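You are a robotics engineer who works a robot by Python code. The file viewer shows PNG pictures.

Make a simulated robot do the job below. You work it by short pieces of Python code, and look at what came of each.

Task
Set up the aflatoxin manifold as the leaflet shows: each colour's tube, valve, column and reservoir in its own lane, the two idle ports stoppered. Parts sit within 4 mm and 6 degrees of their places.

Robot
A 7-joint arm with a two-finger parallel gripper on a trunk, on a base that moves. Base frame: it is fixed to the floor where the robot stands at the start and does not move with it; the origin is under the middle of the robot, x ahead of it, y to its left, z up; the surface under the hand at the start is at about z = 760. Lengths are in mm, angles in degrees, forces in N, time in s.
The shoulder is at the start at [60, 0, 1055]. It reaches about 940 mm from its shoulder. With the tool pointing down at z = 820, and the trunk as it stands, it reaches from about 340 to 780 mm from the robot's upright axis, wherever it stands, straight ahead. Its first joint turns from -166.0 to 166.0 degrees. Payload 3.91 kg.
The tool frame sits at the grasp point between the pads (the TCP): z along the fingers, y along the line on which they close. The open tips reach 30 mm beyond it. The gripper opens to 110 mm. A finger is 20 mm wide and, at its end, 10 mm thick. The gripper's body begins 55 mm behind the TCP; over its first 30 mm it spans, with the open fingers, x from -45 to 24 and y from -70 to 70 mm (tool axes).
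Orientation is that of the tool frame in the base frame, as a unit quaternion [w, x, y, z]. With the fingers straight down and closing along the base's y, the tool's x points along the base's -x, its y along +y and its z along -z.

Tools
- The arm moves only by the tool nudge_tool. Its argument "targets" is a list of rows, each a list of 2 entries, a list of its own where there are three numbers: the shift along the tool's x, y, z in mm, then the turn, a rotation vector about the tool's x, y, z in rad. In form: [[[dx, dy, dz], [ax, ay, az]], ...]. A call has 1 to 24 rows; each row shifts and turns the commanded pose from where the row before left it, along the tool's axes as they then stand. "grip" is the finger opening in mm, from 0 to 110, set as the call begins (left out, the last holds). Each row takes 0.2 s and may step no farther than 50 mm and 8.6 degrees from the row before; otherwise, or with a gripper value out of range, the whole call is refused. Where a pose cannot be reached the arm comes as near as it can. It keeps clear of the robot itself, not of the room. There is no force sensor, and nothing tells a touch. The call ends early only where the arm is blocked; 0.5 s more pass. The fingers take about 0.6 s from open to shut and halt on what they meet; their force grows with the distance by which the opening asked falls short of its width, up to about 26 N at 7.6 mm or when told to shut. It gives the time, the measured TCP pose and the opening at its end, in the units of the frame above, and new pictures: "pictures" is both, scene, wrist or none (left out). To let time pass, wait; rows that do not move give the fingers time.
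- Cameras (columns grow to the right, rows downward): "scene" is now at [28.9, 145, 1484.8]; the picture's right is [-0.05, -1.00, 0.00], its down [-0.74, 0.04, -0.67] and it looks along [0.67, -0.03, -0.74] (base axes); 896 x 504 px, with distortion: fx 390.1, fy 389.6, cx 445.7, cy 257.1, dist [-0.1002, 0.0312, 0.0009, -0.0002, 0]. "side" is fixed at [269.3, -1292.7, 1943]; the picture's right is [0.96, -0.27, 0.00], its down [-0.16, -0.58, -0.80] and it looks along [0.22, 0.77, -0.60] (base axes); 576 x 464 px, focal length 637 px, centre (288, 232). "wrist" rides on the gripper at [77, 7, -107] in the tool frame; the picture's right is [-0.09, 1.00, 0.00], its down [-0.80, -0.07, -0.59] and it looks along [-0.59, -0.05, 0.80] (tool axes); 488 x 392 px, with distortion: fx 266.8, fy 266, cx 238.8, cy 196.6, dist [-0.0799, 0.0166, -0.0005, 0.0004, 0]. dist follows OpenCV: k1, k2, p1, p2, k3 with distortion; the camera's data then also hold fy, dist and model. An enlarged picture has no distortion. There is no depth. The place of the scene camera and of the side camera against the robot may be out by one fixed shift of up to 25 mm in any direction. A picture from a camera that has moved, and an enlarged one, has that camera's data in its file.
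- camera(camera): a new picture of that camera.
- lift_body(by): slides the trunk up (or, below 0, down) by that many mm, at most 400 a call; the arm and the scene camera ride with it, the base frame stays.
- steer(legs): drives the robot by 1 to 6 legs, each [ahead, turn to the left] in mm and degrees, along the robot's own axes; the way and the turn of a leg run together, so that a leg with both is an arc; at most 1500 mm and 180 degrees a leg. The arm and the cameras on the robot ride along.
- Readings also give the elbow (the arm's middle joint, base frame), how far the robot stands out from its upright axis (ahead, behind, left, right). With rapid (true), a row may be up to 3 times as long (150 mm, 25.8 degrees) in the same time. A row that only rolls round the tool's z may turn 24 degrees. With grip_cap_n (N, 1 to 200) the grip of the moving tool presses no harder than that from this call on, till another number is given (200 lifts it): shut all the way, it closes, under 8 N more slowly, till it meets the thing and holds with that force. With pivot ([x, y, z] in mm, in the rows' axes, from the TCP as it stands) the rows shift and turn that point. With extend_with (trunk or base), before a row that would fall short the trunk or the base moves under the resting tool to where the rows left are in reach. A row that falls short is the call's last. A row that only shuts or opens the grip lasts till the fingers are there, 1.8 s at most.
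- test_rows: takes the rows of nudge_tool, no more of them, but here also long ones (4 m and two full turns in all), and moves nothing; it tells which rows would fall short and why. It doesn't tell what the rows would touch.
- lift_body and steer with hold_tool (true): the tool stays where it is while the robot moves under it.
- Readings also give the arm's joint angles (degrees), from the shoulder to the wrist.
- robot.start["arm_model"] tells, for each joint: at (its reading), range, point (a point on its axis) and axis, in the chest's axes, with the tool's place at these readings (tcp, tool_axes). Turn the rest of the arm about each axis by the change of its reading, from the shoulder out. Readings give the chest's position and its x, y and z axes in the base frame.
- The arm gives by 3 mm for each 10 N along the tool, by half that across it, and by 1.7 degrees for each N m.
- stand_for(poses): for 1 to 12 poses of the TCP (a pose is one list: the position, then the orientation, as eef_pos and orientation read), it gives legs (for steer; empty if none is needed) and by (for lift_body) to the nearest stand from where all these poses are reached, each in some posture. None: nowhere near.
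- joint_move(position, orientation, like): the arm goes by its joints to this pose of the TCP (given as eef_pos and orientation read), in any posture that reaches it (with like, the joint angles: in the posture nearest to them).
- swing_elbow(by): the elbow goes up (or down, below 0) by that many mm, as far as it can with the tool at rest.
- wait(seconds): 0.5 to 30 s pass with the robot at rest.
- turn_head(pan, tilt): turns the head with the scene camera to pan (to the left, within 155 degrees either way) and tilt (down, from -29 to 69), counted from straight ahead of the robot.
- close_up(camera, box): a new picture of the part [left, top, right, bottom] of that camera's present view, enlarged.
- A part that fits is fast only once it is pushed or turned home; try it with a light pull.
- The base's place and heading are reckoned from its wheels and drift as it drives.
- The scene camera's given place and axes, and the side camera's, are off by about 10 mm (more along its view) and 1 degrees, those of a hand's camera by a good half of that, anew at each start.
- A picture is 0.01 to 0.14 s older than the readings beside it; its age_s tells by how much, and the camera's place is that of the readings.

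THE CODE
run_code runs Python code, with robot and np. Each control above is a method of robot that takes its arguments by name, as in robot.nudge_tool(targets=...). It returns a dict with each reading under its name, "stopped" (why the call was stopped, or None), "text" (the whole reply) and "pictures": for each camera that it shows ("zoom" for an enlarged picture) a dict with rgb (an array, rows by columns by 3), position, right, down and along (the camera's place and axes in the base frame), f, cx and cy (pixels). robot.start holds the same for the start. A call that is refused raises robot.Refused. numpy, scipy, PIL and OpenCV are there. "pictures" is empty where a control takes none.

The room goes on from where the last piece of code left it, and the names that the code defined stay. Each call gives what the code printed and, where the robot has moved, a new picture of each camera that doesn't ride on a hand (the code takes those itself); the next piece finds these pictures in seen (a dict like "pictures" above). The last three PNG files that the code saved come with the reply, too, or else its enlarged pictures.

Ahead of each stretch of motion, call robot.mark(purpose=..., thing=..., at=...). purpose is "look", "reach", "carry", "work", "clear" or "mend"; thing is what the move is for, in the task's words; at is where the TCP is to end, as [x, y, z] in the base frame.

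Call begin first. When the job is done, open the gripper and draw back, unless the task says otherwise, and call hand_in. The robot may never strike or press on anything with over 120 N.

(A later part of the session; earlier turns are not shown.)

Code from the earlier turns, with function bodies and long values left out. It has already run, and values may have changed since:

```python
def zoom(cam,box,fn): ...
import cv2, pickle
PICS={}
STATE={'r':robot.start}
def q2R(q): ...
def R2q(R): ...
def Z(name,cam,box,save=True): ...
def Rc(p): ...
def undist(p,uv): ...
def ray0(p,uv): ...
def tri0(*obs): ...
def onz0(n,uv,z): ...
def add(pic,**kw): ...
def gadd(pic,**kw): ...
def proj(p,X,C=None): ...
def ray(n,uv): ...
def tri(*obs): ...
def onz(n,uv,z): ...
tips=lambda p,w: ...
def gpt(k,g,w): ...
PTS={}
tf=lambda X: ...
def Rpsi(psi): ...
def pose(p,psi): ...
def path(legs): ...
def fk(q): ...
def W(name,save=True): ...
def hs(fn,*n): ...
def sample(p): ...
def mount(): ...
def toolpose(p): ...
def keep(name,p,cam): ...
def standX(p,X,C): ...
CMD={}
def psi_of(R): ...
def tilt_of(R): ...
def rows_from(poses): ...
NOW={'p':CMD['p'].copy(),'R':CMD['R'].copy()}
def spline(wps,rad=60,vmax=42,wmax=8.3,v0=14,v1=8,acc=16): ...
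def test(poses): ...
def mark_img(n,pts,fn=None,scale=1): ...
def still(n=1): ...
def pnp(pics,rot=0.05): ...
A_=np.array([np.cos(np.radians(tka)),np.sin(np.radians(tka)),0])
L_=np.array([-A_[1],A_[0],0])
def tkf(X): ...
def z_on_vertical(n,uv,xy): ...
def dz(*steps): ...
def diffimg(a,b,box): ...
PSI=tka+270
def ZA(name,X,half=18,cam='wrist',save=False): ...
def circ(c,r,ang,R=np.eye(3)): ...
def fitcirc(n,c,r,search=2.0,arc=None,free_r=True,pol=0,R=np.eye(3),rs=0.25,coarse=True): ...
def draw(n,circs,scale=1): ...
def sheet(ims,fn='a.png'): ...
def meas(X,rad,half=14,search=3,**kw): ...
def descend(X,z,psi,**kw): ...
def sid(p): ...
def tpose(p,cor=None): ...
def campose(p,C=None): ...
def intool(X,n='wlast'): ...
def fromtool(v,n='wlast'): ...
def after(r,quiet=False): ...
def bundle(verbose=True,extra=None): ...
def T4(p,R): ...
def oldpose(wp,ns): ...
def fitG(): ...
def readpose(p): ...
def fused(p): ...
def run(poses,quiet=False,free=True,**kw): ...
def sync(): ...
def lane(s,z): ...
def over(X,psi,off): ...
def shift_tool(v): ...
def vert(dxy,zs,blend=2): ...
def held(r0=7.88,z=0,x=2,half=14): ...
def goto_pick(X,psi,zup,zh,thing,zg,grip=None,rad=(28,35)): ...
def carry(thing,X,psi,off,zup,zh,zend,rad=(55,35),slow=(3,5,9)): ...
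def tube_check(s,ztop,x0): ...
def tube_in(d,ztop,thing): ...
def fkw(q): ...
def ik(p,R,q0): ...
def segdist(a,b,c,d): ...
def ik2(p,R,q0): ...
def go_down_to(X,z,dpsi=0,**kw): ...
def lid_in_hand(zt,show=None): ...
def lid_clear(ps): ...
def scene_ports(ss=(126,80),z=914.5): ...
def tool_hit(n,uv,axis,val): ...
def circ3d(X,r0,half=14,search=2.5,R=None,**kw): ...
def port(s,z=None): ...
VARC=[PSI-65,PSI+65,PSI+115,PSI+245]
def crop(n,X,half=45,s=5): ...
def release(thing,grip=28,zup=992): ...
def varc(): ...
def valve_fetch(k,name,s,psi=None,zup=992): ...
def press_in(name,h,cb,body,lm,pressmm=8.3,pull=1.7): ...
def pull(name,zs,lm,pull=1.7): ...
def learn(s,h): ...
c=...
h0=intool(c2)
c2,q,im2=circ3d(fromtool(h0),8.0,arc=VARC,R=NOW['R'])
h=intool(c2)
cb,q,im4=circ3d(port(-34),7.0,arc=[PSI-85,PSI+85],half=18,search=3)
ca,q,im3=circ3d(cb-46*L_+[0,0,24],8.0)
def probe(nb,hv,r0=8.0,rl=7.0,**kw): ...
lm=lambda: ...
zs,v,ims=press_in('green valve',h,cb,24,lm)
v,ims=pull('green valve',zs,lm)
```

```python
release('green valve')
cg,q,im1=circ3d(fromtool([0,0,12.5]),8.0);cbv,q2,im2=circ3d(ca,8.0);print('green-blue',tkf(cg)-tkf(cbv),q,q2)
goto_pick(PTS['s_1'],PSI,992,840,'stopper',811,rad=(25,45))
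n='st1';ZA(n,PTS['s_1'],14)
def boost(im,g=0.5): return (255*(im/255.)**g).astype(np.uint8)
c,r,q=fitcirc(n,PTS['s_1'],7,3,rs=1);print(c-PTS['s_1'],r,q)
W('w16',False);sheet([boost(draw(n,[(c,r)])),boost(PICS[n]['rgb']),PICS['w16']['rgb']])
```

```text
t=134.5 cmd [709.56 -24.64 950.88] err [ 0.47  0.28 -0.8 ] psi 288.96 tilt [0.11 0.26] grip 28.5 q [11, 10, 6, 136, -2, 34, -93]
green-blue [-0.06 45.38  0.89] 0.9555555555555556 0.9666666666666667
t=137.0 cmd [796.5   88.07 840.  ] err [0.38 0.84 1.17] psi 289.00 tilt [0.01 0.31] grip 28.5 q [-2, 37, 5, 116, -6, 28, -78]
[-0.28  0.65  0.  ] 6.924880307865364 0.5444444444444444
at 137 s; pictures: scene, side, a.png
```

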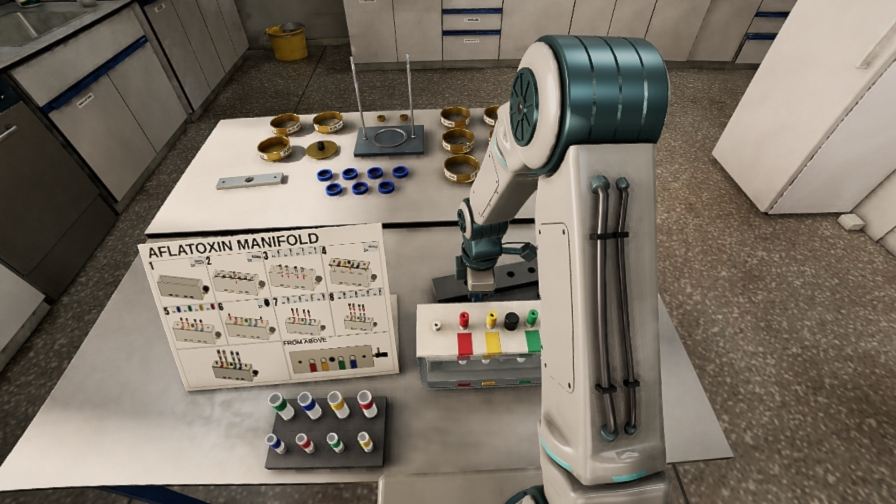

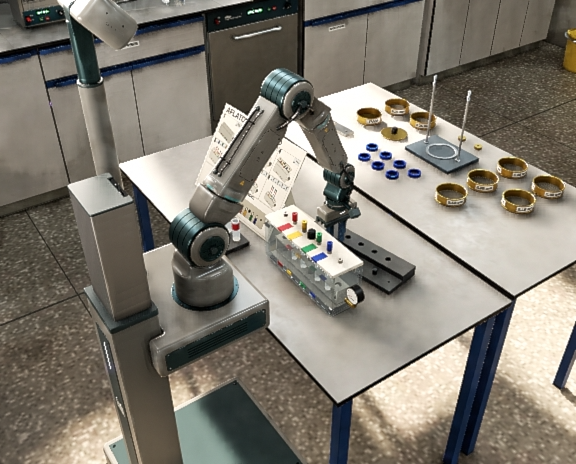

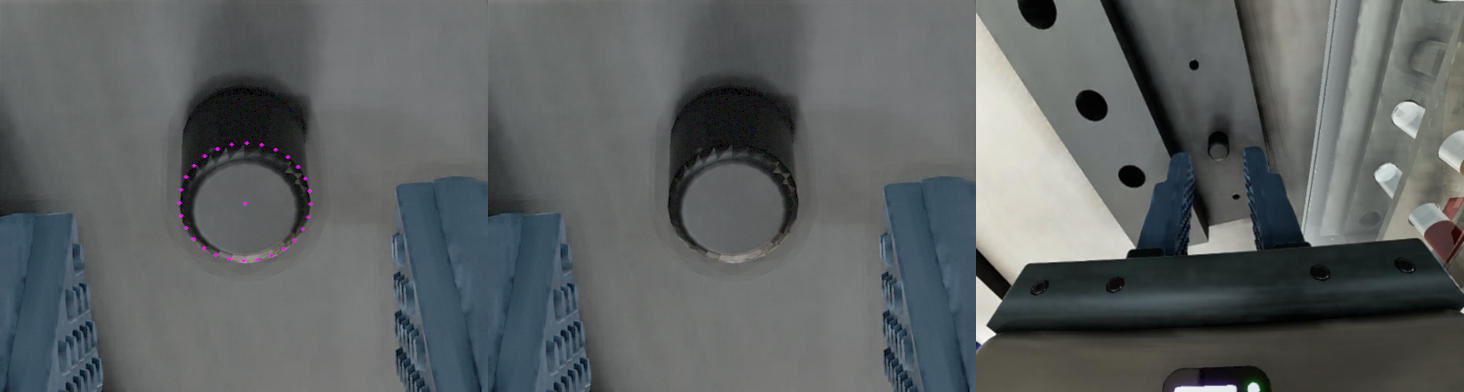

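```python
def stopper_fetch(c,s):
    go_down_to(c,811.3)
    run(still(),grip=0)
    zt=NOW['p'][2]-792.6
    n='m%d'%len(PICS);ZA(n,fromtool([0,0,zt]),14);c1,r,q=fitcirc(n,fromtool([0,0,zt]),7,2.5,arc=varc(),rs=.1);h0=intool(c1);print('held',h0,r,q)
    im0=boost(draw(n,[(c1,r)]));assert 11.5<STATE['r']['grip_width']<14.5
    carry('stopper',port(s),PSI,h0,1008,968,947,rad=(50,30))
    cb,q,im4=circ3d(port(s),7.0,arc=[PSI-85,PSI+85],half=18,search=3);print('port',tkf(cb),q,intool(cb))
    n='m%d'%len(PICS);ZA(n,fromtool([0,0,zt+6]),14)
    return h0,cb,n,[im0,im4]
LC=[1.6,2.9]
h0,cb,n,ims=stopper_fetch(c,126)
def stop_fit(n,h0):
    cB,rB,qB=fitcirc(n,fromtool(h0+[0,0,14.7]),7,1.5,arc=[PSI-60,PSI+60],R=NOW['R'],free_r=False,pol=1)
    cT,rT,qT=fitcirc(n,fromtool(h0-[0,0,1.3]),5.6,1.5,R=NOW['R'],rs=1)
    print('bottom',intool(cB),qB,'top face',intool(cT),rT,qT)
    return boost(draw(n,[(cB,rB),(cT,rT)]),.7)
sheet(ims+[stop_fit(n,h0)])
```

```text
t=138.0 cmd [796.02  88.26 810.65] err [-0.12  1.3   0.88] psi 289.04 tilt [-0.02  0.26] grip 28.5 q [-2, 40, 5, 116, -7, 24, -77]
t=138.6 cmd [796.02  88.26 810.65] err [-0.11  1.34  0.82] psi 289.04 tilt [-0.01  0.26] grip 12.7 q [-2, 40, 5, 116, -7, 24, -77]
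held [ 0.62 -0.09 18.51] 6.908702423371043 0.30303030303030304
t=141.8 cmd [657.34 128.62 968.  ] err [ 0.37 -1.03 -1.15] psi 289.02 tilt [-0.03  0.17] grip 12.7 q [-9, 11, 14, 130, -4, 39, -64]
port [  2.   127.67 913.89] 1.0 [ 1.41 -0.45 53.47]
bottom [ 0.63  0.1  33.21] 0.6333333333333333 top face [ 0.33 -0.46 17.21] 5.7417332166572175 0.5444444444444444
at 142 s; pictures: scene, side, a.png
```

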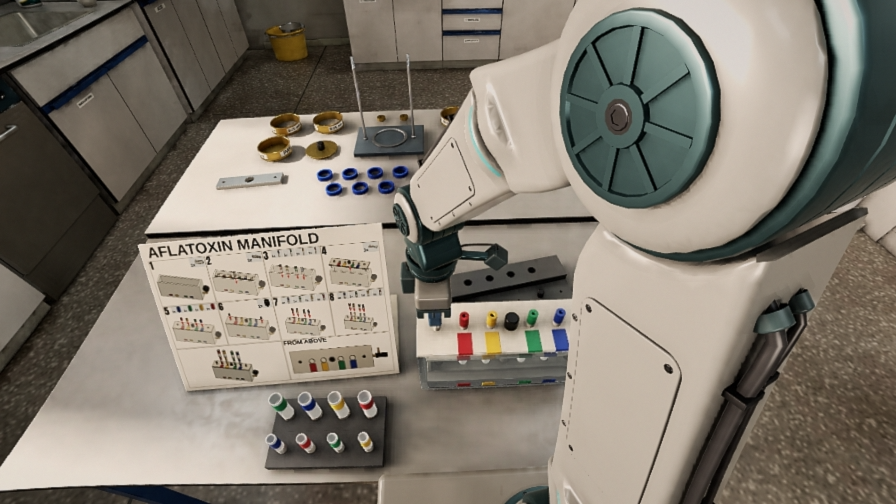

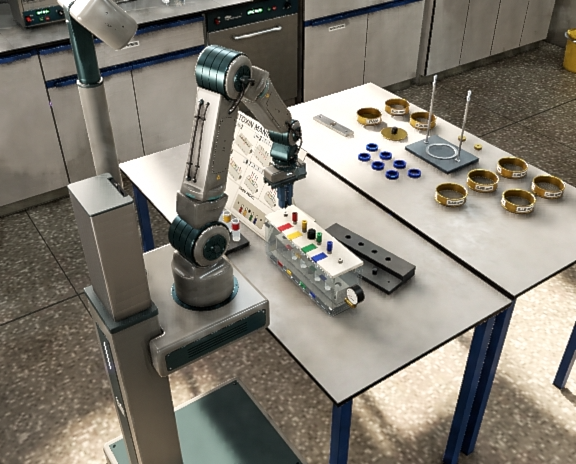

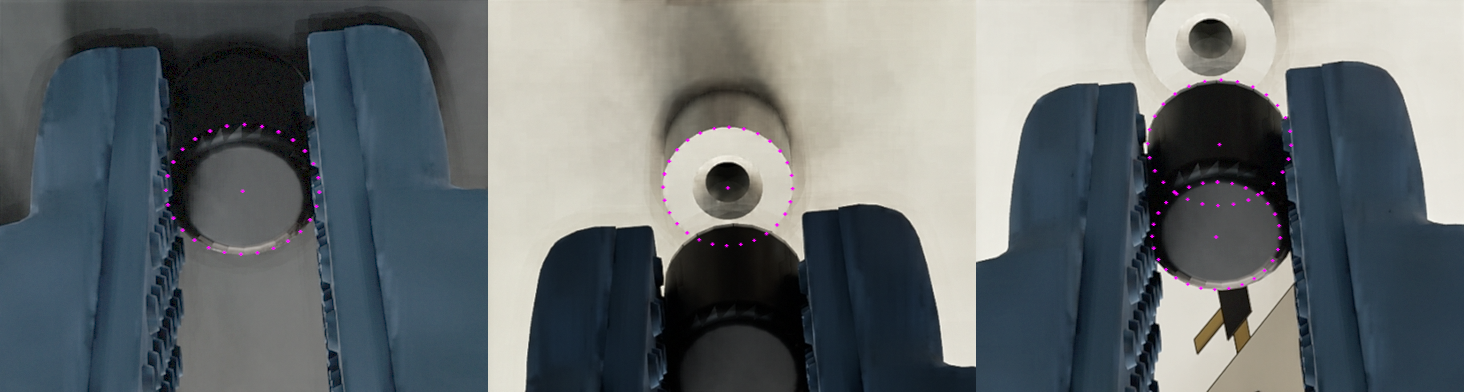

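```python
hS=np.array([0.6,0.0,33.2])
def probe_s(nb,rl,dz0):
    ca_,q,im1=circ3d(nb,rl);a=intool(ca_)
    n='m%d'%len(PICS);ZA(n,fromtool(hS-[0,0,8]),14)
    cT,rT,qT=fitcirc(n,fromtool(hS-[0,0,16]),5.7,1.0,R=NOW['R'],free_r=False)
    gap=fromtool(hS)[2]-(ca_[2]-dz0)
    print('  landmark',a,'q %.2f'%q,'top face',intool(cT),'q %.2f'%qT,'gap %.2f'%gap,'cmdz-dist %.2f'%(CMD['p'][2]-(NOW['p']-ca_)[2]),'side %.2f %.2f'%((fromtool(hS)-ca_)@A_,(fromtool(hS)-ca_)@L_))
    return gap,[im1,boost(draw(n,[(cT,rT)]),.7)]
ca,q,_=circ3d(cb-46*L_+[0,0,24],8.0);print(tkf(ca)-tkf(cb))
lm=lambda:probe_s(ca,8.0,24)
zs,v,ims=press_in('stopper',hS,cb,0,lm)
if abs(v)<0.9: v,ims=pull('stopper',zs,lm)
ZA('d17',port(126)+[0,0,10],30,'side');sheet(ims+[crop('d17',port(126)+[0,0,10],49,4)])
```

```text
[  0.12 -46.16  24.07]
offset [ 0.81 -0.45 20.27] seat cmd 947.7297123088232
  landmark [47.5  -0.52 29.33] q 0.96 top face [ 0.27  0.51 17.2 ] q 0.46 gap 20.27 cmdz-dist 938.53 side -0.59 46.91
t=143.8 cmd [658.03 128.   939.43] err [-0.45 -0.48  8.61] psi 289.13 tilt [0.11 0.3 ] grip 12.8 q [-9, 14, 14, 131, -6, 35, -62]
  landmark [45.98 -0.08 10.57] q 0.98 top face [ 0.3   0.55 17.2 ] q 0.48 gap 1.56 cmdz-dist 928.67 side -0.16 45.48
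at 144 s; pictures: scene, side, a.png
```

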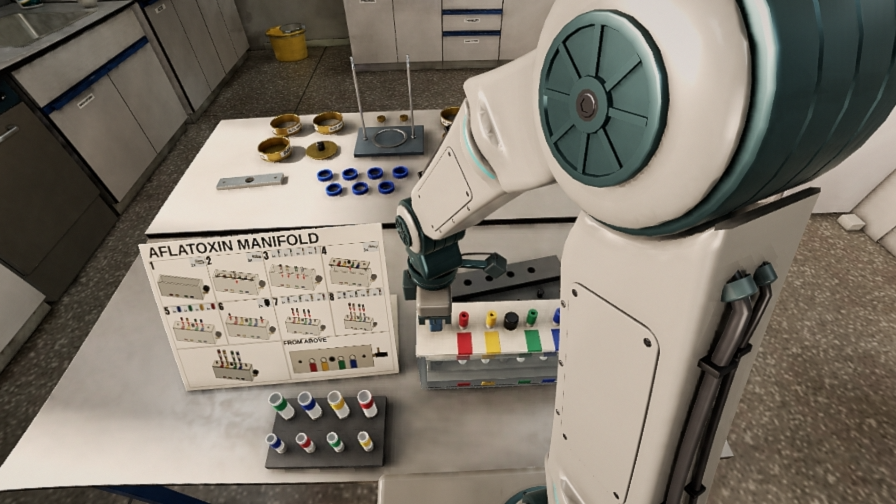

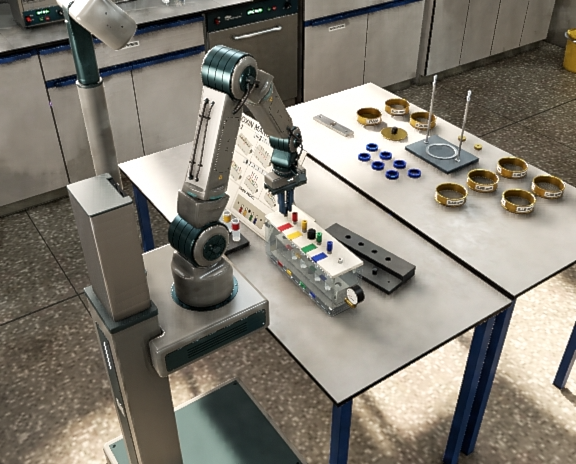

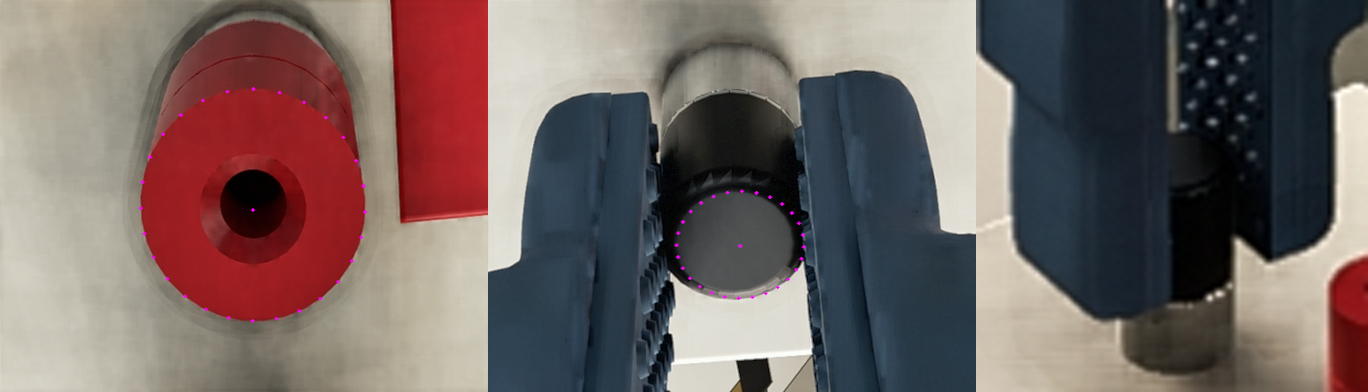

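```python
v,ims=pull('stopper',949.3,lm)
ZA('d17',port(126)+[0,0,10],30,'side');sheet(ims+[crop('d17',port(126)+[0,0,10],49,4)])
```

```text
t=144.5 cmd [658.03 128.   951.  ] err [-0.78 -0.53 -2.24] psi 289.06 tilt [-0.15  0.13] grip 12.7 q [-9, 13, 14, 131, -5, 36, -63]
  landmark [46.03 -0.12 10.27] q 0.98 top face [ 0.16  0.54 17.2 ] q 0.50 gap 1.20 cmdz-dist 940.60 side -0.26 45.50
at 145 s; pictures: scene, side, a.png
```

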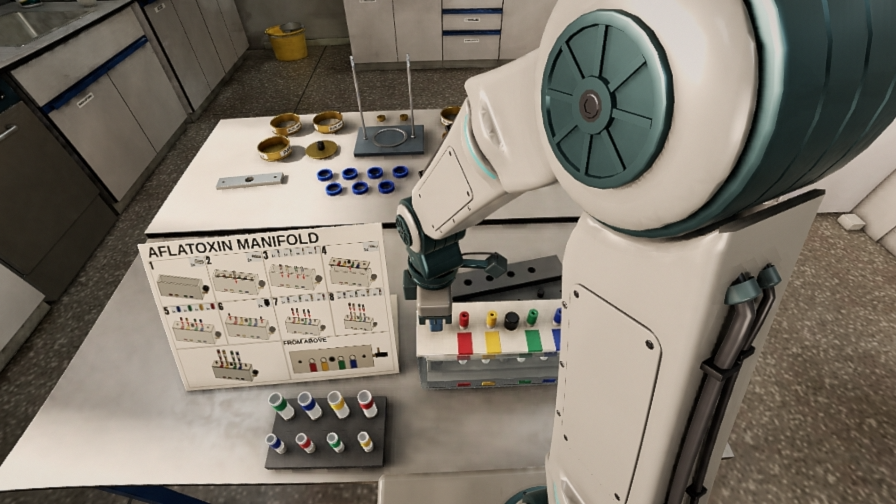

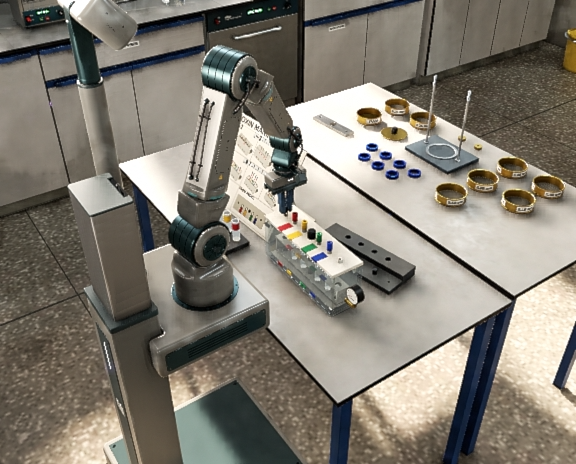

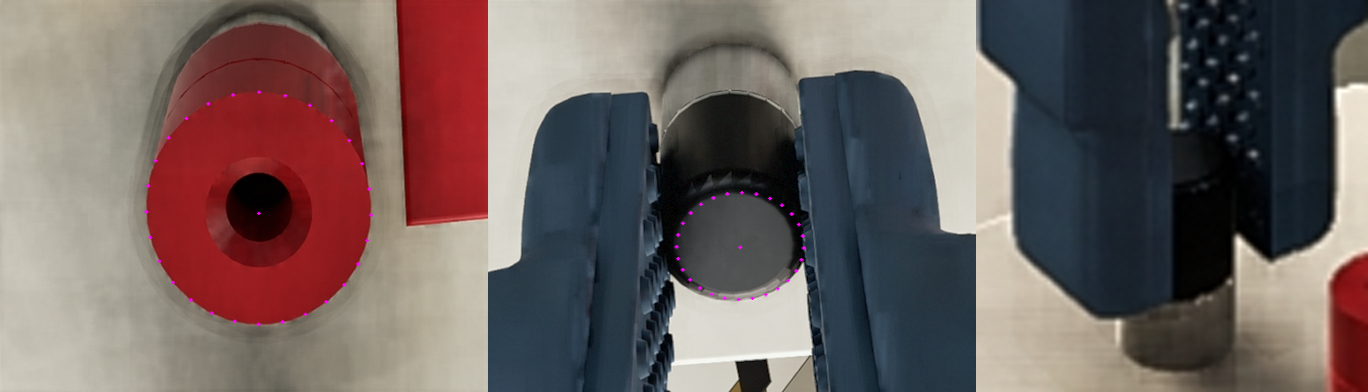

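```python
release('stopper')
goto_pick(PTS['s_2'],PSI,992,840,'stopper',811,rad=(25,45))
n='st2';ZA(n,PTS['s_2'],14);c,r,q=fitcirc(n,PTS['s_2'],7,3,rs=.1);print(c-PTS['s_2'],r,q);imA=boost(draw(n,[(c,r)]))
assert q>0.3 and np.linalg.norm(c-PTS['s_2'])<2.5
h0,cb,n,ims=stopper_fetch(c,-126)
h0=h0+[-0.55,0,1.1]
sheet([imA,ims[1],stop_fit(n,h0)])
```

```text
t=145.2 cmd [658.03 128.   950.  ] err [ 0.85 -0.37 -1.03] psi 289.06 tilt [-0.13  0.1 ] grip 28.3 q [-9, 14, 14, 131, -5, 36, -63]
t=148.2 cmd [872.13 -40.95 840.  ] err [ 0.02 -0.39 -0.16] psi 288.96 tilt [-0.18  0.21] grip 28.3 q [14, 40, 3, 109, -3, 32, -98]
[0.97 0.7  0.  ] 6.950689178428735 0.5777777777777777
t=149.5 cmd [873.09 -40.03 811.39] err [ 1.45  0.48 -0.58] psi 289.00 tilt [-0.21  0.06] grip 28.3 q [14, 44, 3, 108, -4, 29, -98]
t=150.0 cmd [873.09 -40.03 811.39] err [ 1.22  0.42 -0.78] psi 289.00 tilt [-0.23  0.05] grip 12.5 q [14, 44, 3, 108, -4, 29, -98]
held [ 0.27  0.18 18.35] 6.991268338939842 0.22727272727272727
t=153.2 cmd [ 739.47 -109.99  968.  ] err [ 1.39  0.78 -0.56] psi 289.02 tilt [-0.21  0.09] grip 12.4 q [21, 10, 2, 131, 0, 39, -109]
port [   0.27 -124.37  913.58] 1.0 [ 1.85  2.21 54.12]
bottom [-1.13  0.01 34.15] 0.6 top face [-1.64 -0.39 18.15] 5.659486379852159 0.5555555555555556
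at 153 s; pictures: scene, side, a.png
```

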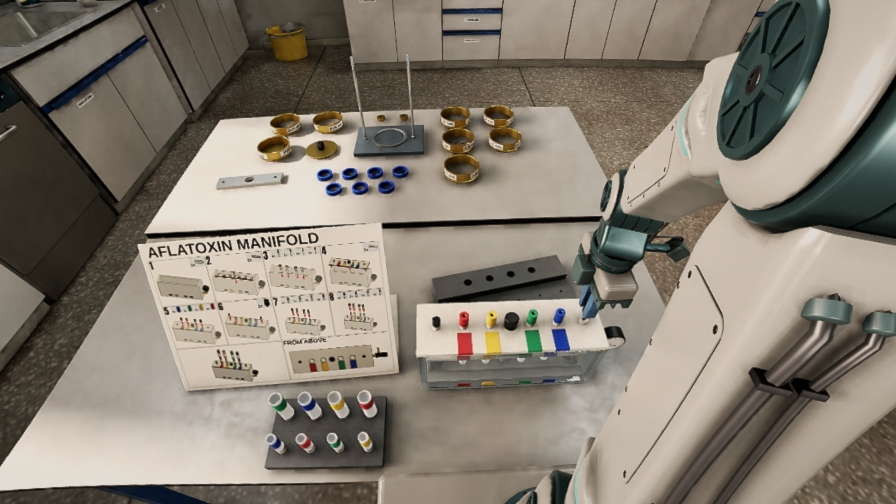

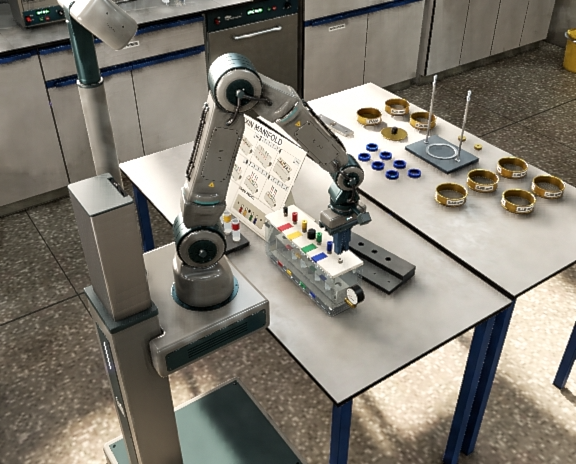

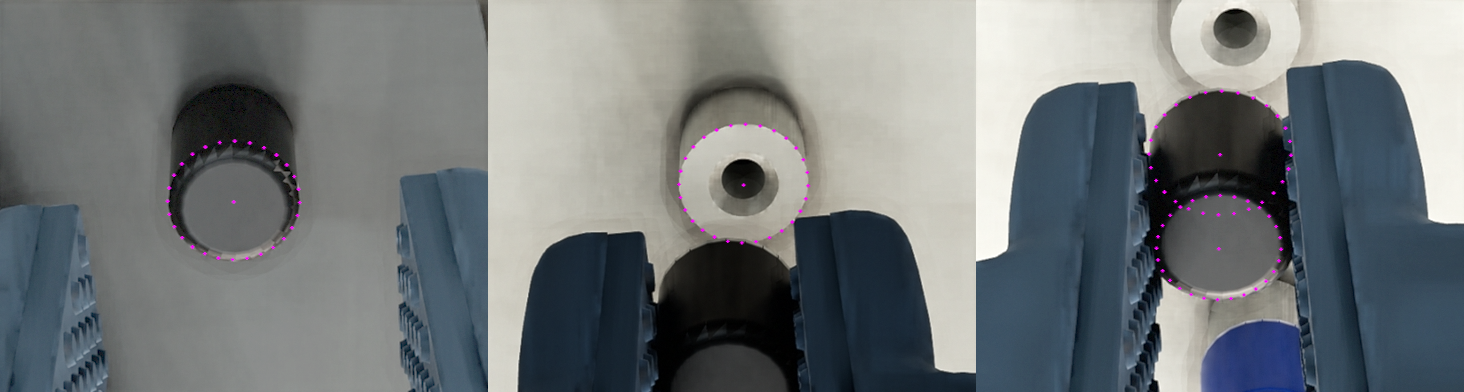

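```python
hS=np.array([-1.1,0.0,34.15])
def lm():
    n='m%d'%len(PICS);ZA(n,fromtool(hS-[0,0,8]),14);return 0,[boost(PICS[n]['rgb'],.7)]
zs,v,ims=press_in('stopper',hS,cb,0,lm,pressmm=8.8)
ZA('d17',port(-126)+[0,0,10],30,'side');sheet(ims+[crop('d17',port(-126)+[0,0,10],49,4)])
```

```text
offset [ 2.95  2.21 19.97] seat cmd 948.0344556848094
t=155.0 cmd [ 738.33 -113.5   939.23] err [-0.16  0.57  8.72] psi 289.03 tilt [0.12 0.47] grip 12.4 q [22, 12, 2, 133, 0, 35, -110]
at 155 s; pictures: scene, side, a.png
```

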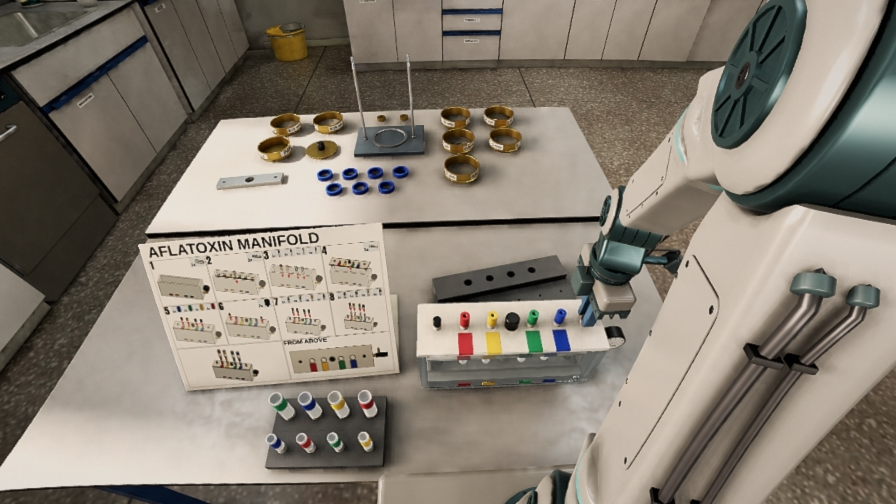

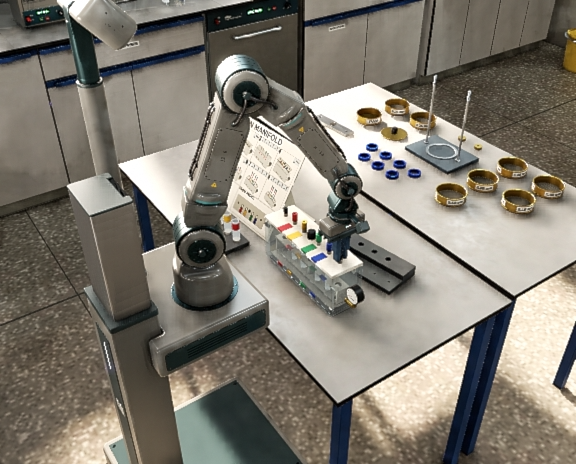

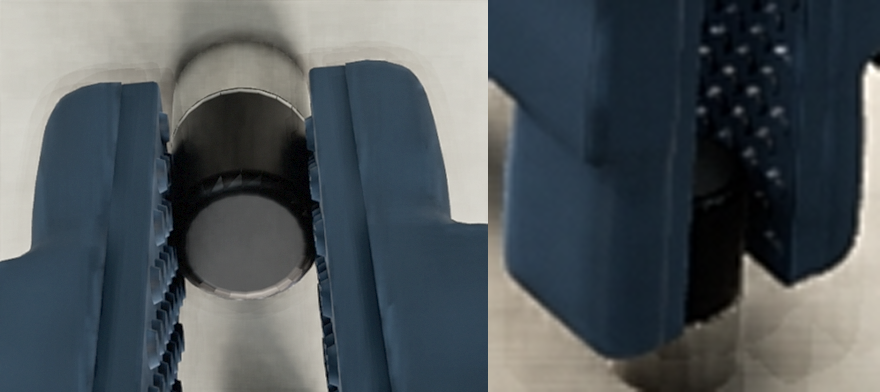

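```python
im_a=ims[0]
v,ims=pull('stopper',948.2,lm)
ZA('d17',port(-126)+[0,0,10],30,'side')
big=lambda im:cv2.resize(im[20:140,160:320],None,fx=3,fy=3,interpolation=cv2.INTER_CUBIC)
sheet([big(im_a),big(ims[0]),crop('d17',port(-126)+[0,0,5],45,4)])
```

```text
t=155.8 cmd [ 738.33 -113.5   949.9 ] err [-0.06  0.34 -0.83] psi 288.98 tilt [0.   0.18] grip 12.4 q [22, 12, 1, 133, 0, 35, -110]
at 156 s; pictures: scene, side, a.png
```

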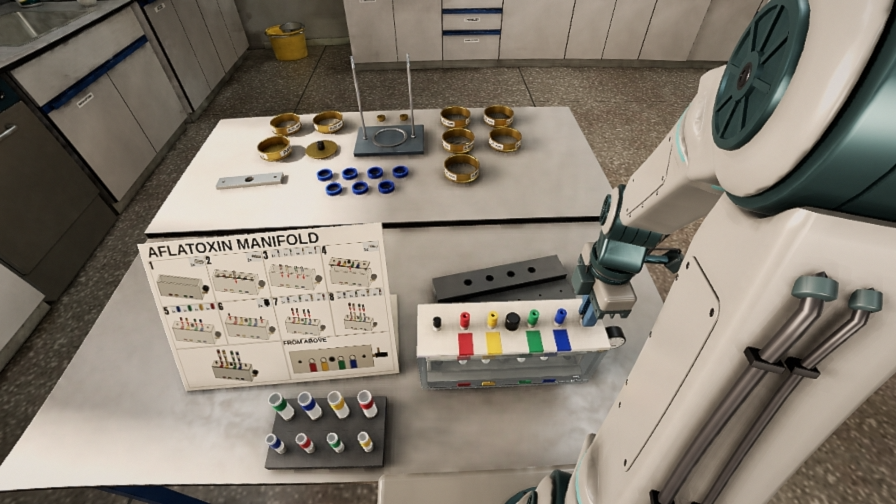

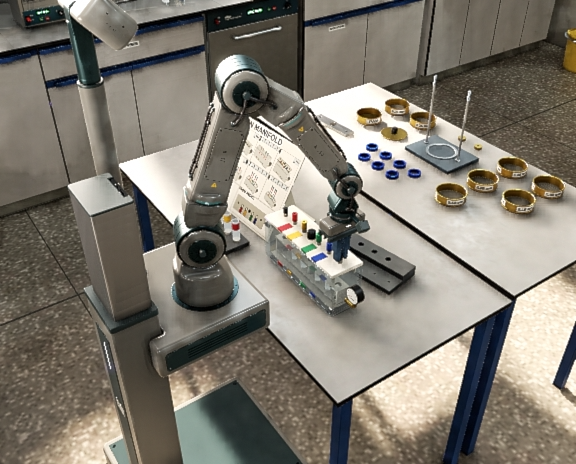

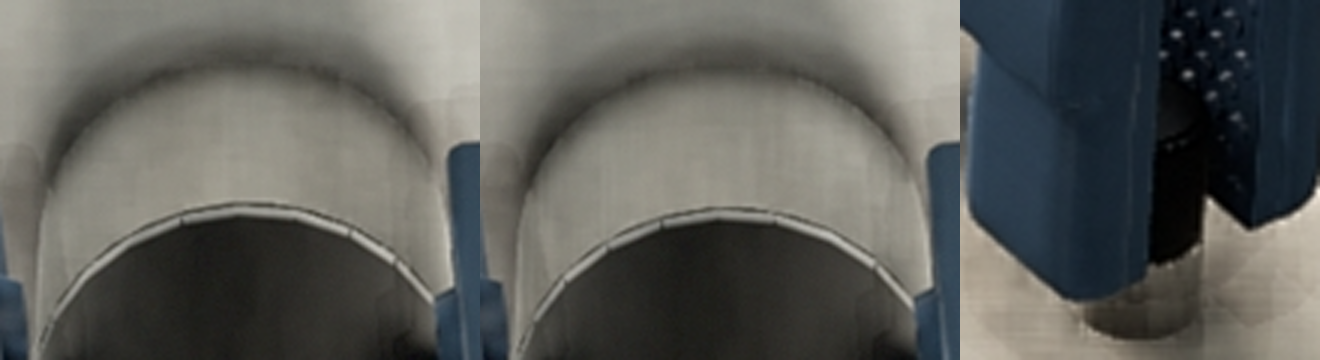

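```python
release('stopper')
fitG()
for k in ['c_r','c_y','c_g','c_b','r_r','r_y','r_g','r_b']:
    X=PTS[k];t=robot.test_rows(targets=rows_from([(CMD['p']+[0,0,60],Rpsi(PSI)),(np.array([X[0],X[1],1000]),Rpsi(PSI)),(X-[0,0,10],Rpsi(PSI))]))['text'];print(k,X,t)
goto_pick(PTS['c_r'],PSI,995,880,'red column',827,rad=(25,70))
ims=[];CC={}
for k in ['c_g','c_r','c_b','r_y','r_b']:
    c,r,q,im,n=meas(PTS[k],8 if k[0]=='c' else 11.5,half=16,search=3,rs=1,pol=-1);CC[k]=c;print(k,c-PTS[k],r,q);ims.append(im)
print(np.linalg.norm(CC['c_g']-CC['c_r']),np.linalg.norm(CC['c_b']-CC['c_r']),np.linalg.norm(CC['r_y']-CC['r_b']))
W('w17',False);sheet(ims[:3],'a.png');sheet(ims[3:]+[PICS['w17']['rgb']],'b.png')
```

```text
t=156.5 cmd [ 738.33 -113.5   948.9 ] err [-0.11  0.12  0.24] psi 288.96 tilt [-0.   0.2] grip 28.5 q [22, 12, 1, 133, 0, 35, -110]
c_r [436.7  284.13 835.15] every row is in reach
c_y [470.01 190.09 835.17] every row is in reach
c_g [453.28 236.99 835.15] every row is in reach
c_b [420.07 331.35 835.16] every row is in reach
r_r [526.49 210.28 851.47] every row is in reach
r_y [509.66 257.12 851.45] every row is in reach
r_g [476.33 351.39 851.5 ] every row is in reach
r_b [493.01 304.28 851.46] every row is in reach
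t=160.5 cmd [436.7  284.13 880.  ] err [-0.78  0.88  1.21] psi 288.99 tilt [0.01 0.11] grip 28.5 q [-39, 29, 29, 126, -28, 30, 0]
c_g [-0.61  1.31  0.  ] 7.963035609013162 0.9555555555555556
c_r [-0.69  1.15  0.  ] 7.971668720095792 0.9555555555555556
c_b [-0.69  0.82  0.  ] 7.955027779232933 1.0
r_y [-0.43  1.47  0.  ] 11.030563578031659 0.8
r_b [-0.51  1.44  0.  ] 11.057220017700871 0.7444444444444445
49.84745700679276 49.752182916788314 50.008168480566425
at 161 s; pictures: scene, side, a.png, b.png
```

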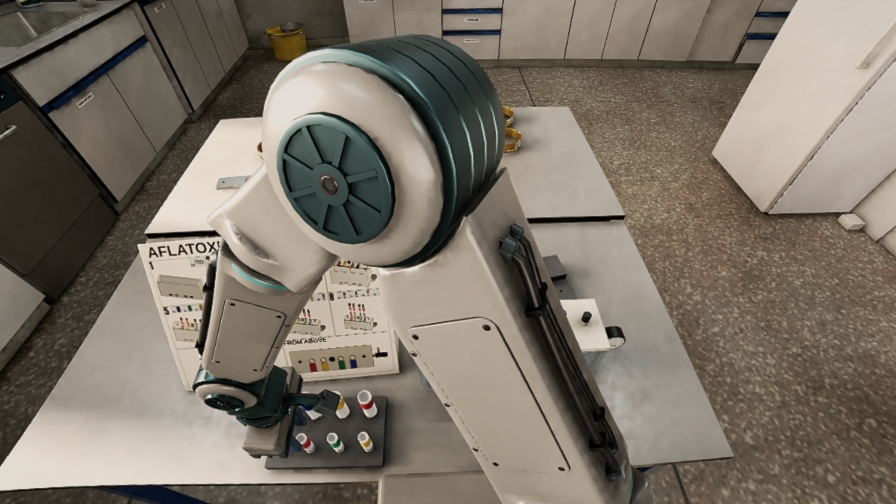

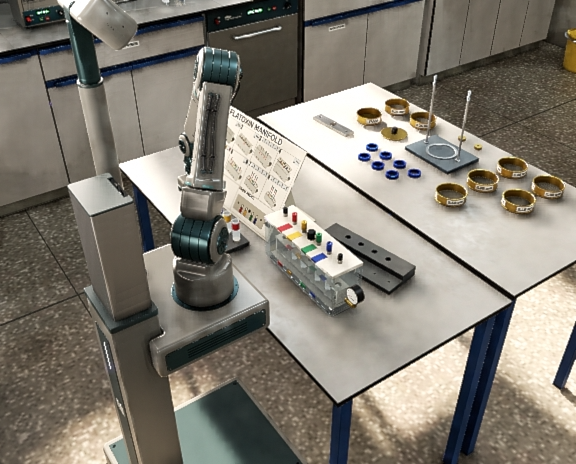

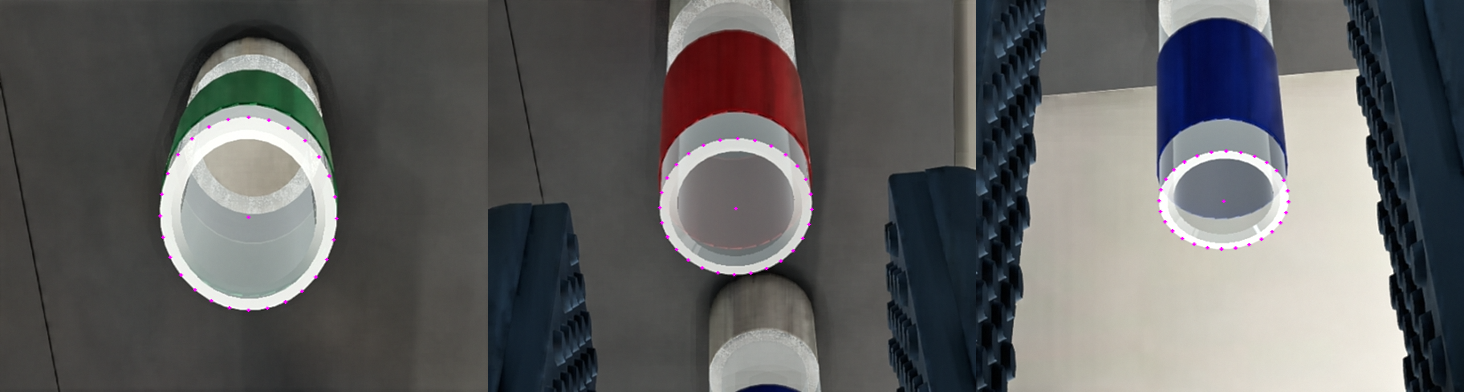

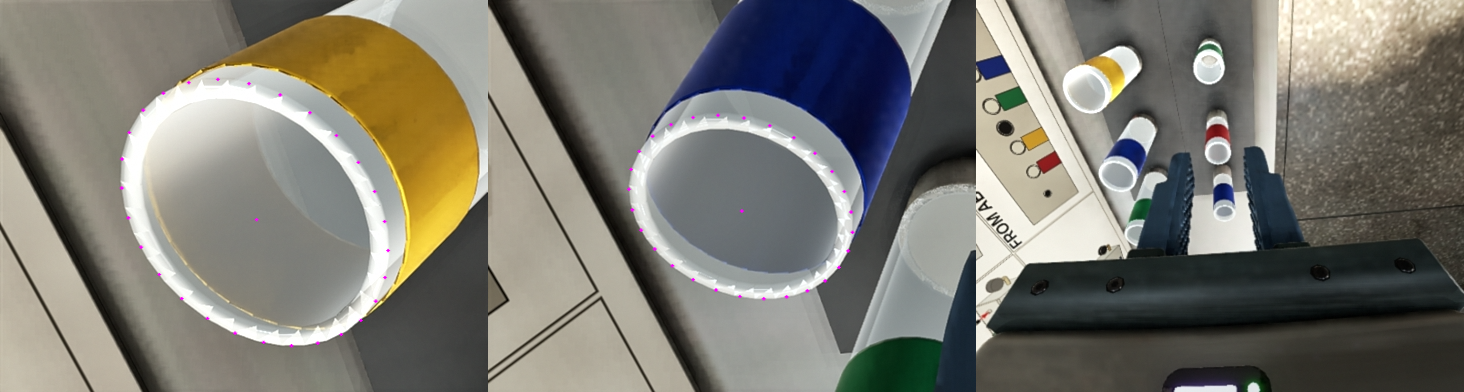

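```python
def col_grasp_carry(k,name,s,zup):
    c,q,im0=circ3d(PTS[k]+[-0.6,1.1,0],8.0,half=16,search=3,pol=-1);print('seen',c-PTS[k],q);assert q>0.7 and np.linalg.norm(c-PTS[k])<4
    go_down_to(c,c[2]-8)
    c1,q,im1=circ3d(fromtool([0,0,-8]),8.0,pol=-1);print('before',intool(c1),q)
    run(still(),grip=0)
    c2,q,im1=circ3d(fromtool([intool(c1)[0],0,intool(c1)[2]]),8.0,arc=varc(),pol=-1,search=1.5);h0=intool(c2);print('held',h0,q);assert q>0.5 and 13<STATE['r']['grip_width']<16
    carry(name,port(s),PSI,h0,zup,1008,987,rad=(80,35))
    c2,q,im2=circ3d(fromtool(h0),8.0,arc=VARC,R=NOW['R'],pol=-1,search=2);h=intool(c2);print('held',h,q)
    cb,q,im4=circ3d(port(s,937.8),8.0,arc=[PSI-80,PSI+80],half=18,search=3);print('valve',tkf(cb),q,intool(cb))
    n='m%d'%len(PICS);ZA(n,fromtool([h[0],0,h[2]+57.5]),14)
    cB,rB,qB=fitcirc(n,fromtool([h[0],h[1],h[2]+57.5]),8,1.5,arc=[PSI-65,PSI+65],R=NOW['R'],free_r=False);print('shoulder',intool(cB),qB)
    return h,intool(cB),cb,[im2,im4,draw(n,[(cB,rB)])]
LC=[1.3,2.6]
h,hB,cb,ims=col_grasp_carry('c_r','red column',80,1040)
ca,q,im3=circ3d(cb-46*L_,8.0);print('neighbour',tkf(ca),q,tkf(cb)-tkf(ca));sheet(ims,'a.png')
ZA('d17',port(80,960),30,'side');ZA('s17',port(80,960),30,'scene');sheet([crop('d17',port(80,965),90,2.5),PICS['s17']['rgb'][:,200:700]],'b.png')
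```

```text
seen [-0.76  1.4  -0.45] 0.9555555555555556
t=161.9 cmd [436.36 285.04 826.03] err [ 0.45  0.77 -1.13] psi 288.99 tilt [-0.03  0.15] grip 28.5 q [-45, 36, 22, 126, -34, 23, 5]
before [-0.3   1.11 -9.48] 0.9555555555555556
t=162.5 cmd [436.36 285.04 826.03] err [ 0.14  0.85 -0.74] psi 289.00 tilt [-0.03  0.14] grip 15.6 q [-45, 36, 22, 126, -34, 23, 5]
held [-0.23 -0.01 -9.83] 0.9696969696969697
t=166.6 cmd [ 672.44   83.96 1008.  ] err [-0.25 -0.78  0.66] psi 288.90 tilt [-0.    0.11] grip 15.4 q [4, 4, 19, 130, -2, 46, -73]
held [-0.56 -0.1  -9.43] 0.7121212121212122
valve [ -0.28  80.37 939.19] 0.875 [ 1.76  1.34 69.17]
shoulder [-0.1  -0.11 48.07] 0.6363636363636364
neighbour [ -0.26  34.82 937.71] 0.9888888888888889 [-0.02 45.56  1.49]
at 167 s; pictures: scene, side, a.png, b.png
```

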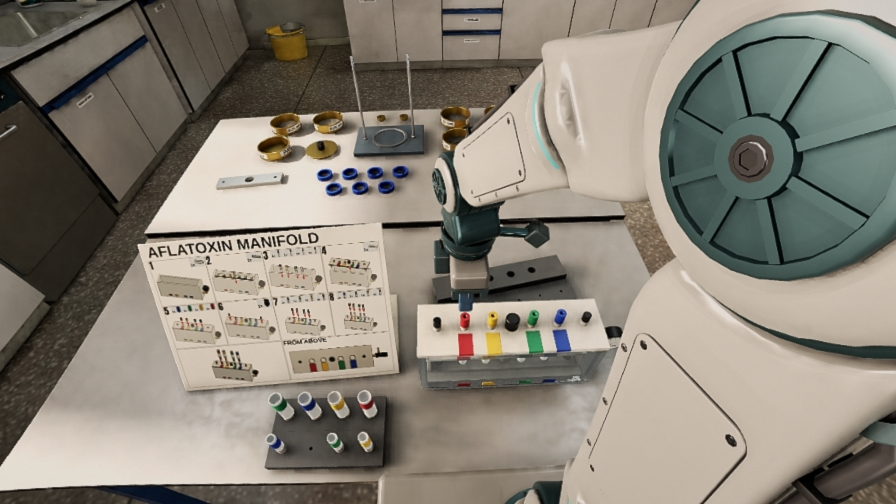

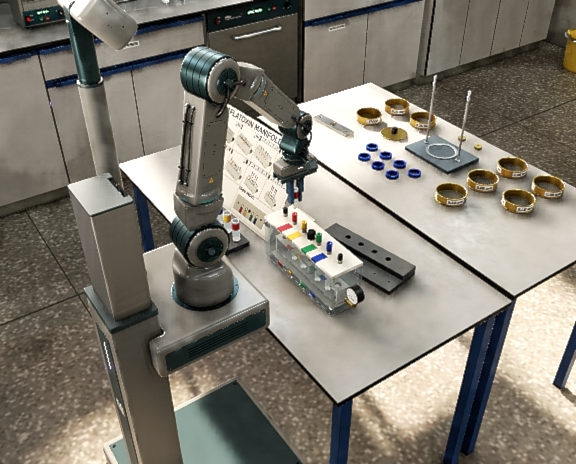

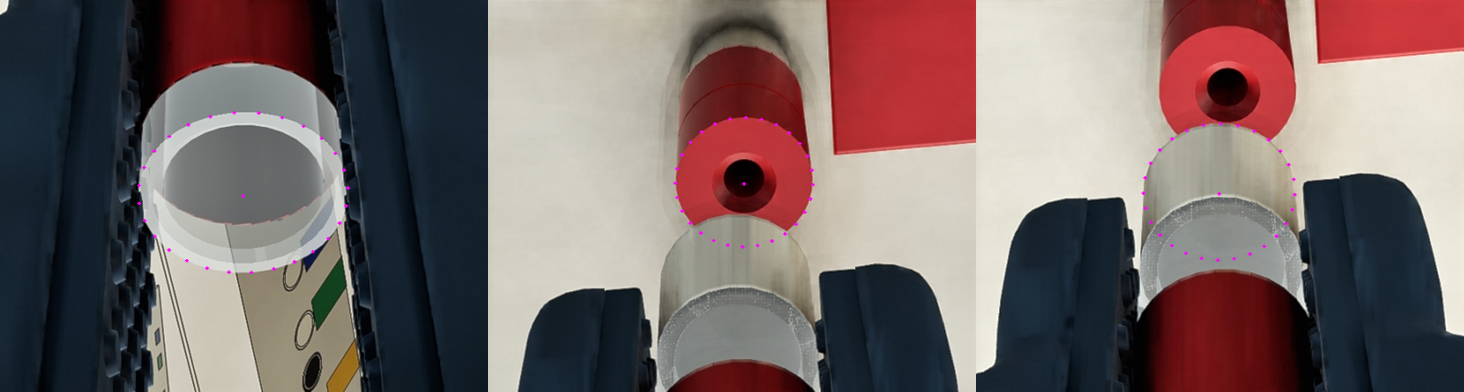

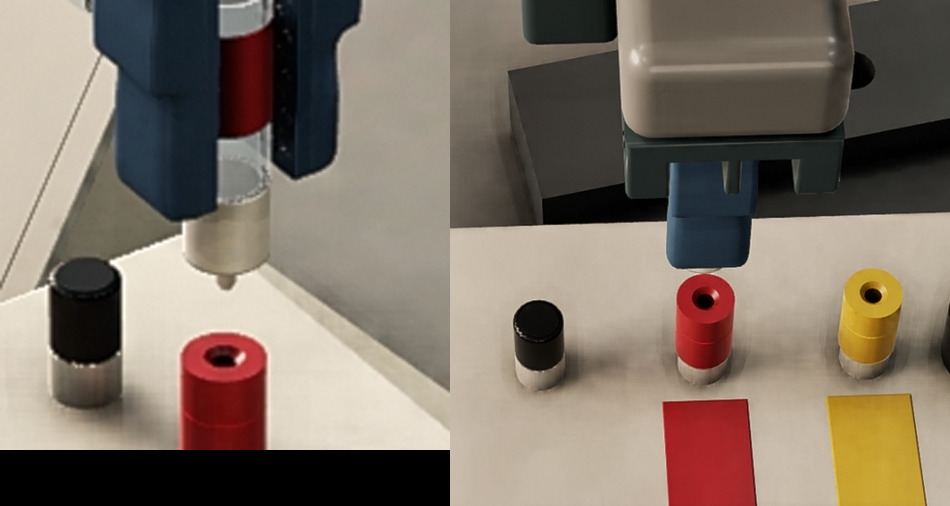

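```python
def fixz(c,z):
    o=campose(PICS['wlast'])[0];return o+(c-o)*(z-o[2])/(c[2]-o[2])
def probe(nb,hv,r0=8.0,rl=7.0,pol=0,lpol=0):
    ca_,q,im1=circ3d(nb,rl,pol=lpol,half=rl*1.75);a=intool(ca_)
    n='m%d'%len(PICS);ZA(n,fromtool(hv),r0*1.75)
    c2,r,q2=fitcirc(n,fromtool(hv),r0,1.5,arc=varc(),R=NOW['R'],pol=pol,rs=1);im2=draw(n,[(c2,r)])
    dzv=(c2-ca_)[2]
    print('  landmark',a,'q %.2f'%q,'part',intool(c2),'r %.2f q %.2f'%(r,q2),'top above landmark %.2f'%dzv,'cmdz-dist %.2f'%(CMD['p'][2]-(NOW['p']-ca_)[2]),'side %.2f %.2f'%((c2-ca_)@A_,(c2-ca_)@L_))
    return dzv,[im1,im2]
cb=fixz(cb,ca[2]);print(tkf(cb)-tkf(ca))
h=np.array([-0.35,-0.1,-9.6])
lm=lambda:probe(ca,h,8.0,8.0,pol=-1)
zs,v,ims=press_in('red column',h,cb,58,lm)
if v<58.5: v,ims=pull('red column',zs,lm)
ZA('d17',port(80,940),30,'side');sheet(ims+[crop('d17',port(80,940),49,4)])
```

```text
[ 0.01 46.22  0.  ]
offset [ 1.45  1.42 80.25] seat cmd 985.7470315451329
  landmark [47.33  1.3  70.54] q 0.99 part [-0.42 -0.08 -9.6 ] r 7.99 q 0.73 top above landmark 80.23 cmdz-dist 937.37 side 1.36 47.61
t=168.7 cmd [671.57  82.12 977.45] err [-0.25 -0.26  8.58] psi 289.00 tilt [-0.05 -0.04] grip 15.4 q [3, 7, 19, 132, -3, 42, -72]
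  landmark [45.88  0.07 48.72] q 0.97 part [-0.42 -0.11 -9.6 ] r 7.99 q 0.74 top above landmark 58.30 cmdz-dist 928.75 side 0.19 46.32
t=169.6 cmd [671.57  82.12 987.45] err [ 1.33 -0.29  0.57] psi 288.94 tilt [-0.01  0.12] grip 15.4 q [3, 7, 19, 132, -3, 42, -72]
  landmark [45.9   0.23 48.57] q 0.96 part [-0.43 -0.14 -9.6 ] r 7.99 q 0.74 top above landmark 58.26 cmdz-dist 938.78 side 0.33 46.21
at 170 s; pictures: scene, side, a.png
```

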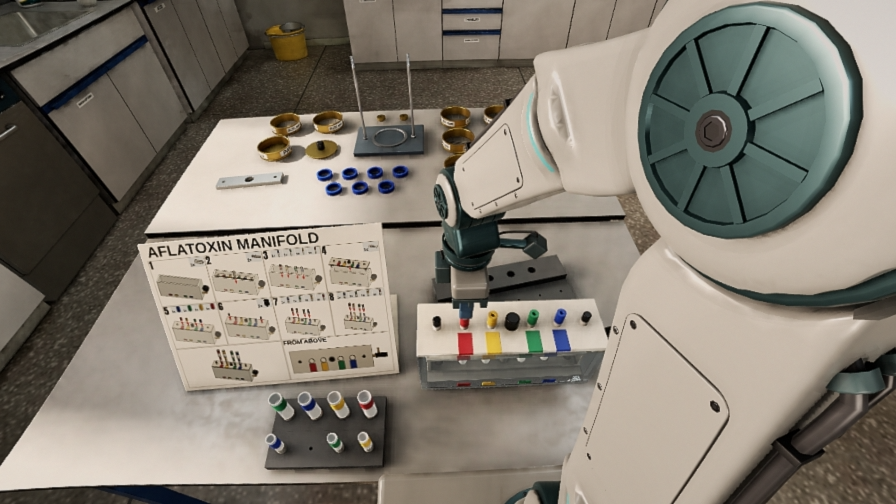

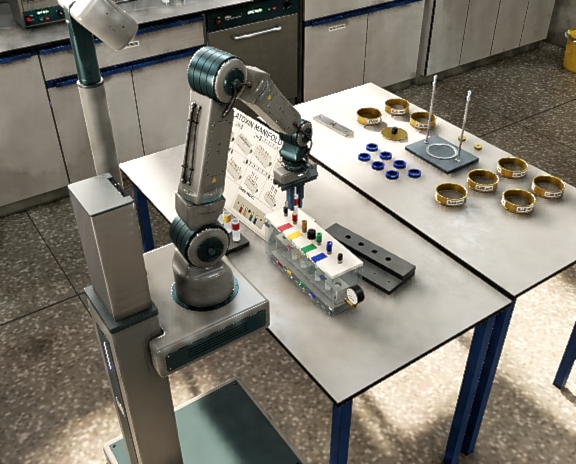

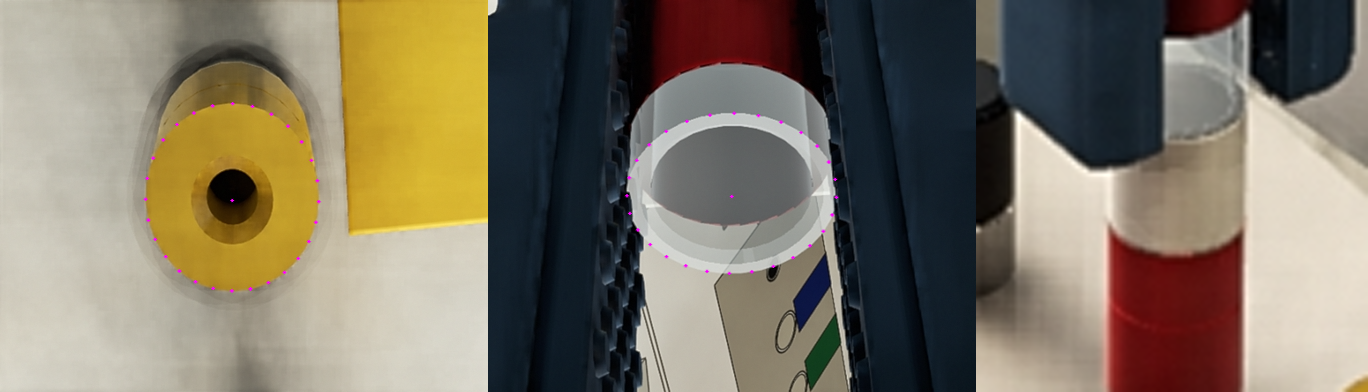

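```python
def back_to_stand(k,name,zup,zh,zg):
    fitG();p0=CMD['p'].copy();X=PTS[k]+[-0.6,1.1,0]
    robot.mark(purpose='reach',thing=name,at=[float(X[0]),float(X[1]),float(zg)])
    ps=spline([((p0[0],p0[1],zup),PSI),((X[0],X[1],zup-50),PSI),((X[0],X[1],zh),PSI)],rad=[22,80])
    return run(ps)
release('red column',zup=1055)
back_to_stand('c_y','yellow column',1058,880,827)
LC=[0.3,1.5]
h,hB,cb,ims=col_grasp_carry('c_y','yellow column',34,1075)
ca,q,im3=circ3d(cb-68*L_,8.0);print('neighbour',tkf(ca),q,tkf(cb)-tkf(ca));sheet(ims[:2]+[im3],'a.png')
```

```text
t=170.2 cmd [671.57  82.12 986.45] err [-0.07  0.4  -0.31] psi 288.94 tilt [-0.04  0.19] grip 28.5 q [3, 7, 19, 132, -3, 42, -72]
t=173.3 cmd [469.41 191.19 880.  ] err [-0.37  0.69 -1.26] psi 288.95 tilt [-0.15  0.05] grip 28.5 q [-30, 21, 28, 142, -27, 22, -7]
seen [-0.94  1.26  0.7 ] 0.9888888888888889
t=174.5 cmd [469.27 190.97 828.56] err [ 0.72 -0.41  0.38] psi 288.89 tilt [-0.12  0.17] grip 28.5 q [-41, 29, 15, 142, -37, 12, 2]
before [-0.59  0.57 -7.07] 0.9555555555555556
t=175.1 cmd [469.27 190.97 828.56] err [ 0.62 -0.22  0.33] psi 288.89 tilt [-0.12  0.17] grip 15.3 q [-41, 29, 15, 142, -37, 12, 2]
held [-0.65 -0.03 -7.55] 0.9848484848484849
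t=179.4 cmd [ 686.89   38.67 1008.  ] err [ 0.2  -0.05 -0.41] psi 288.92 tilt [-0.03  0.19] grip 15.1 q [4, 3, 11, 132, 0, 45, -82]
held [-0.91 -0.04 -7.25] 0.6212121212121212
valve [  1.43  36.09 937.6 ] 0.875 [-1.07 -1.02 70.18]
shoulder [-0.41 -0.19 50.25] 0.6363636363636364
neighbour [  1.18 -32.31 937.92] 0.9111111111111111 [ 0.24 68.39 -0.32]
at 179 s; pictures: scene, side, a.png
```

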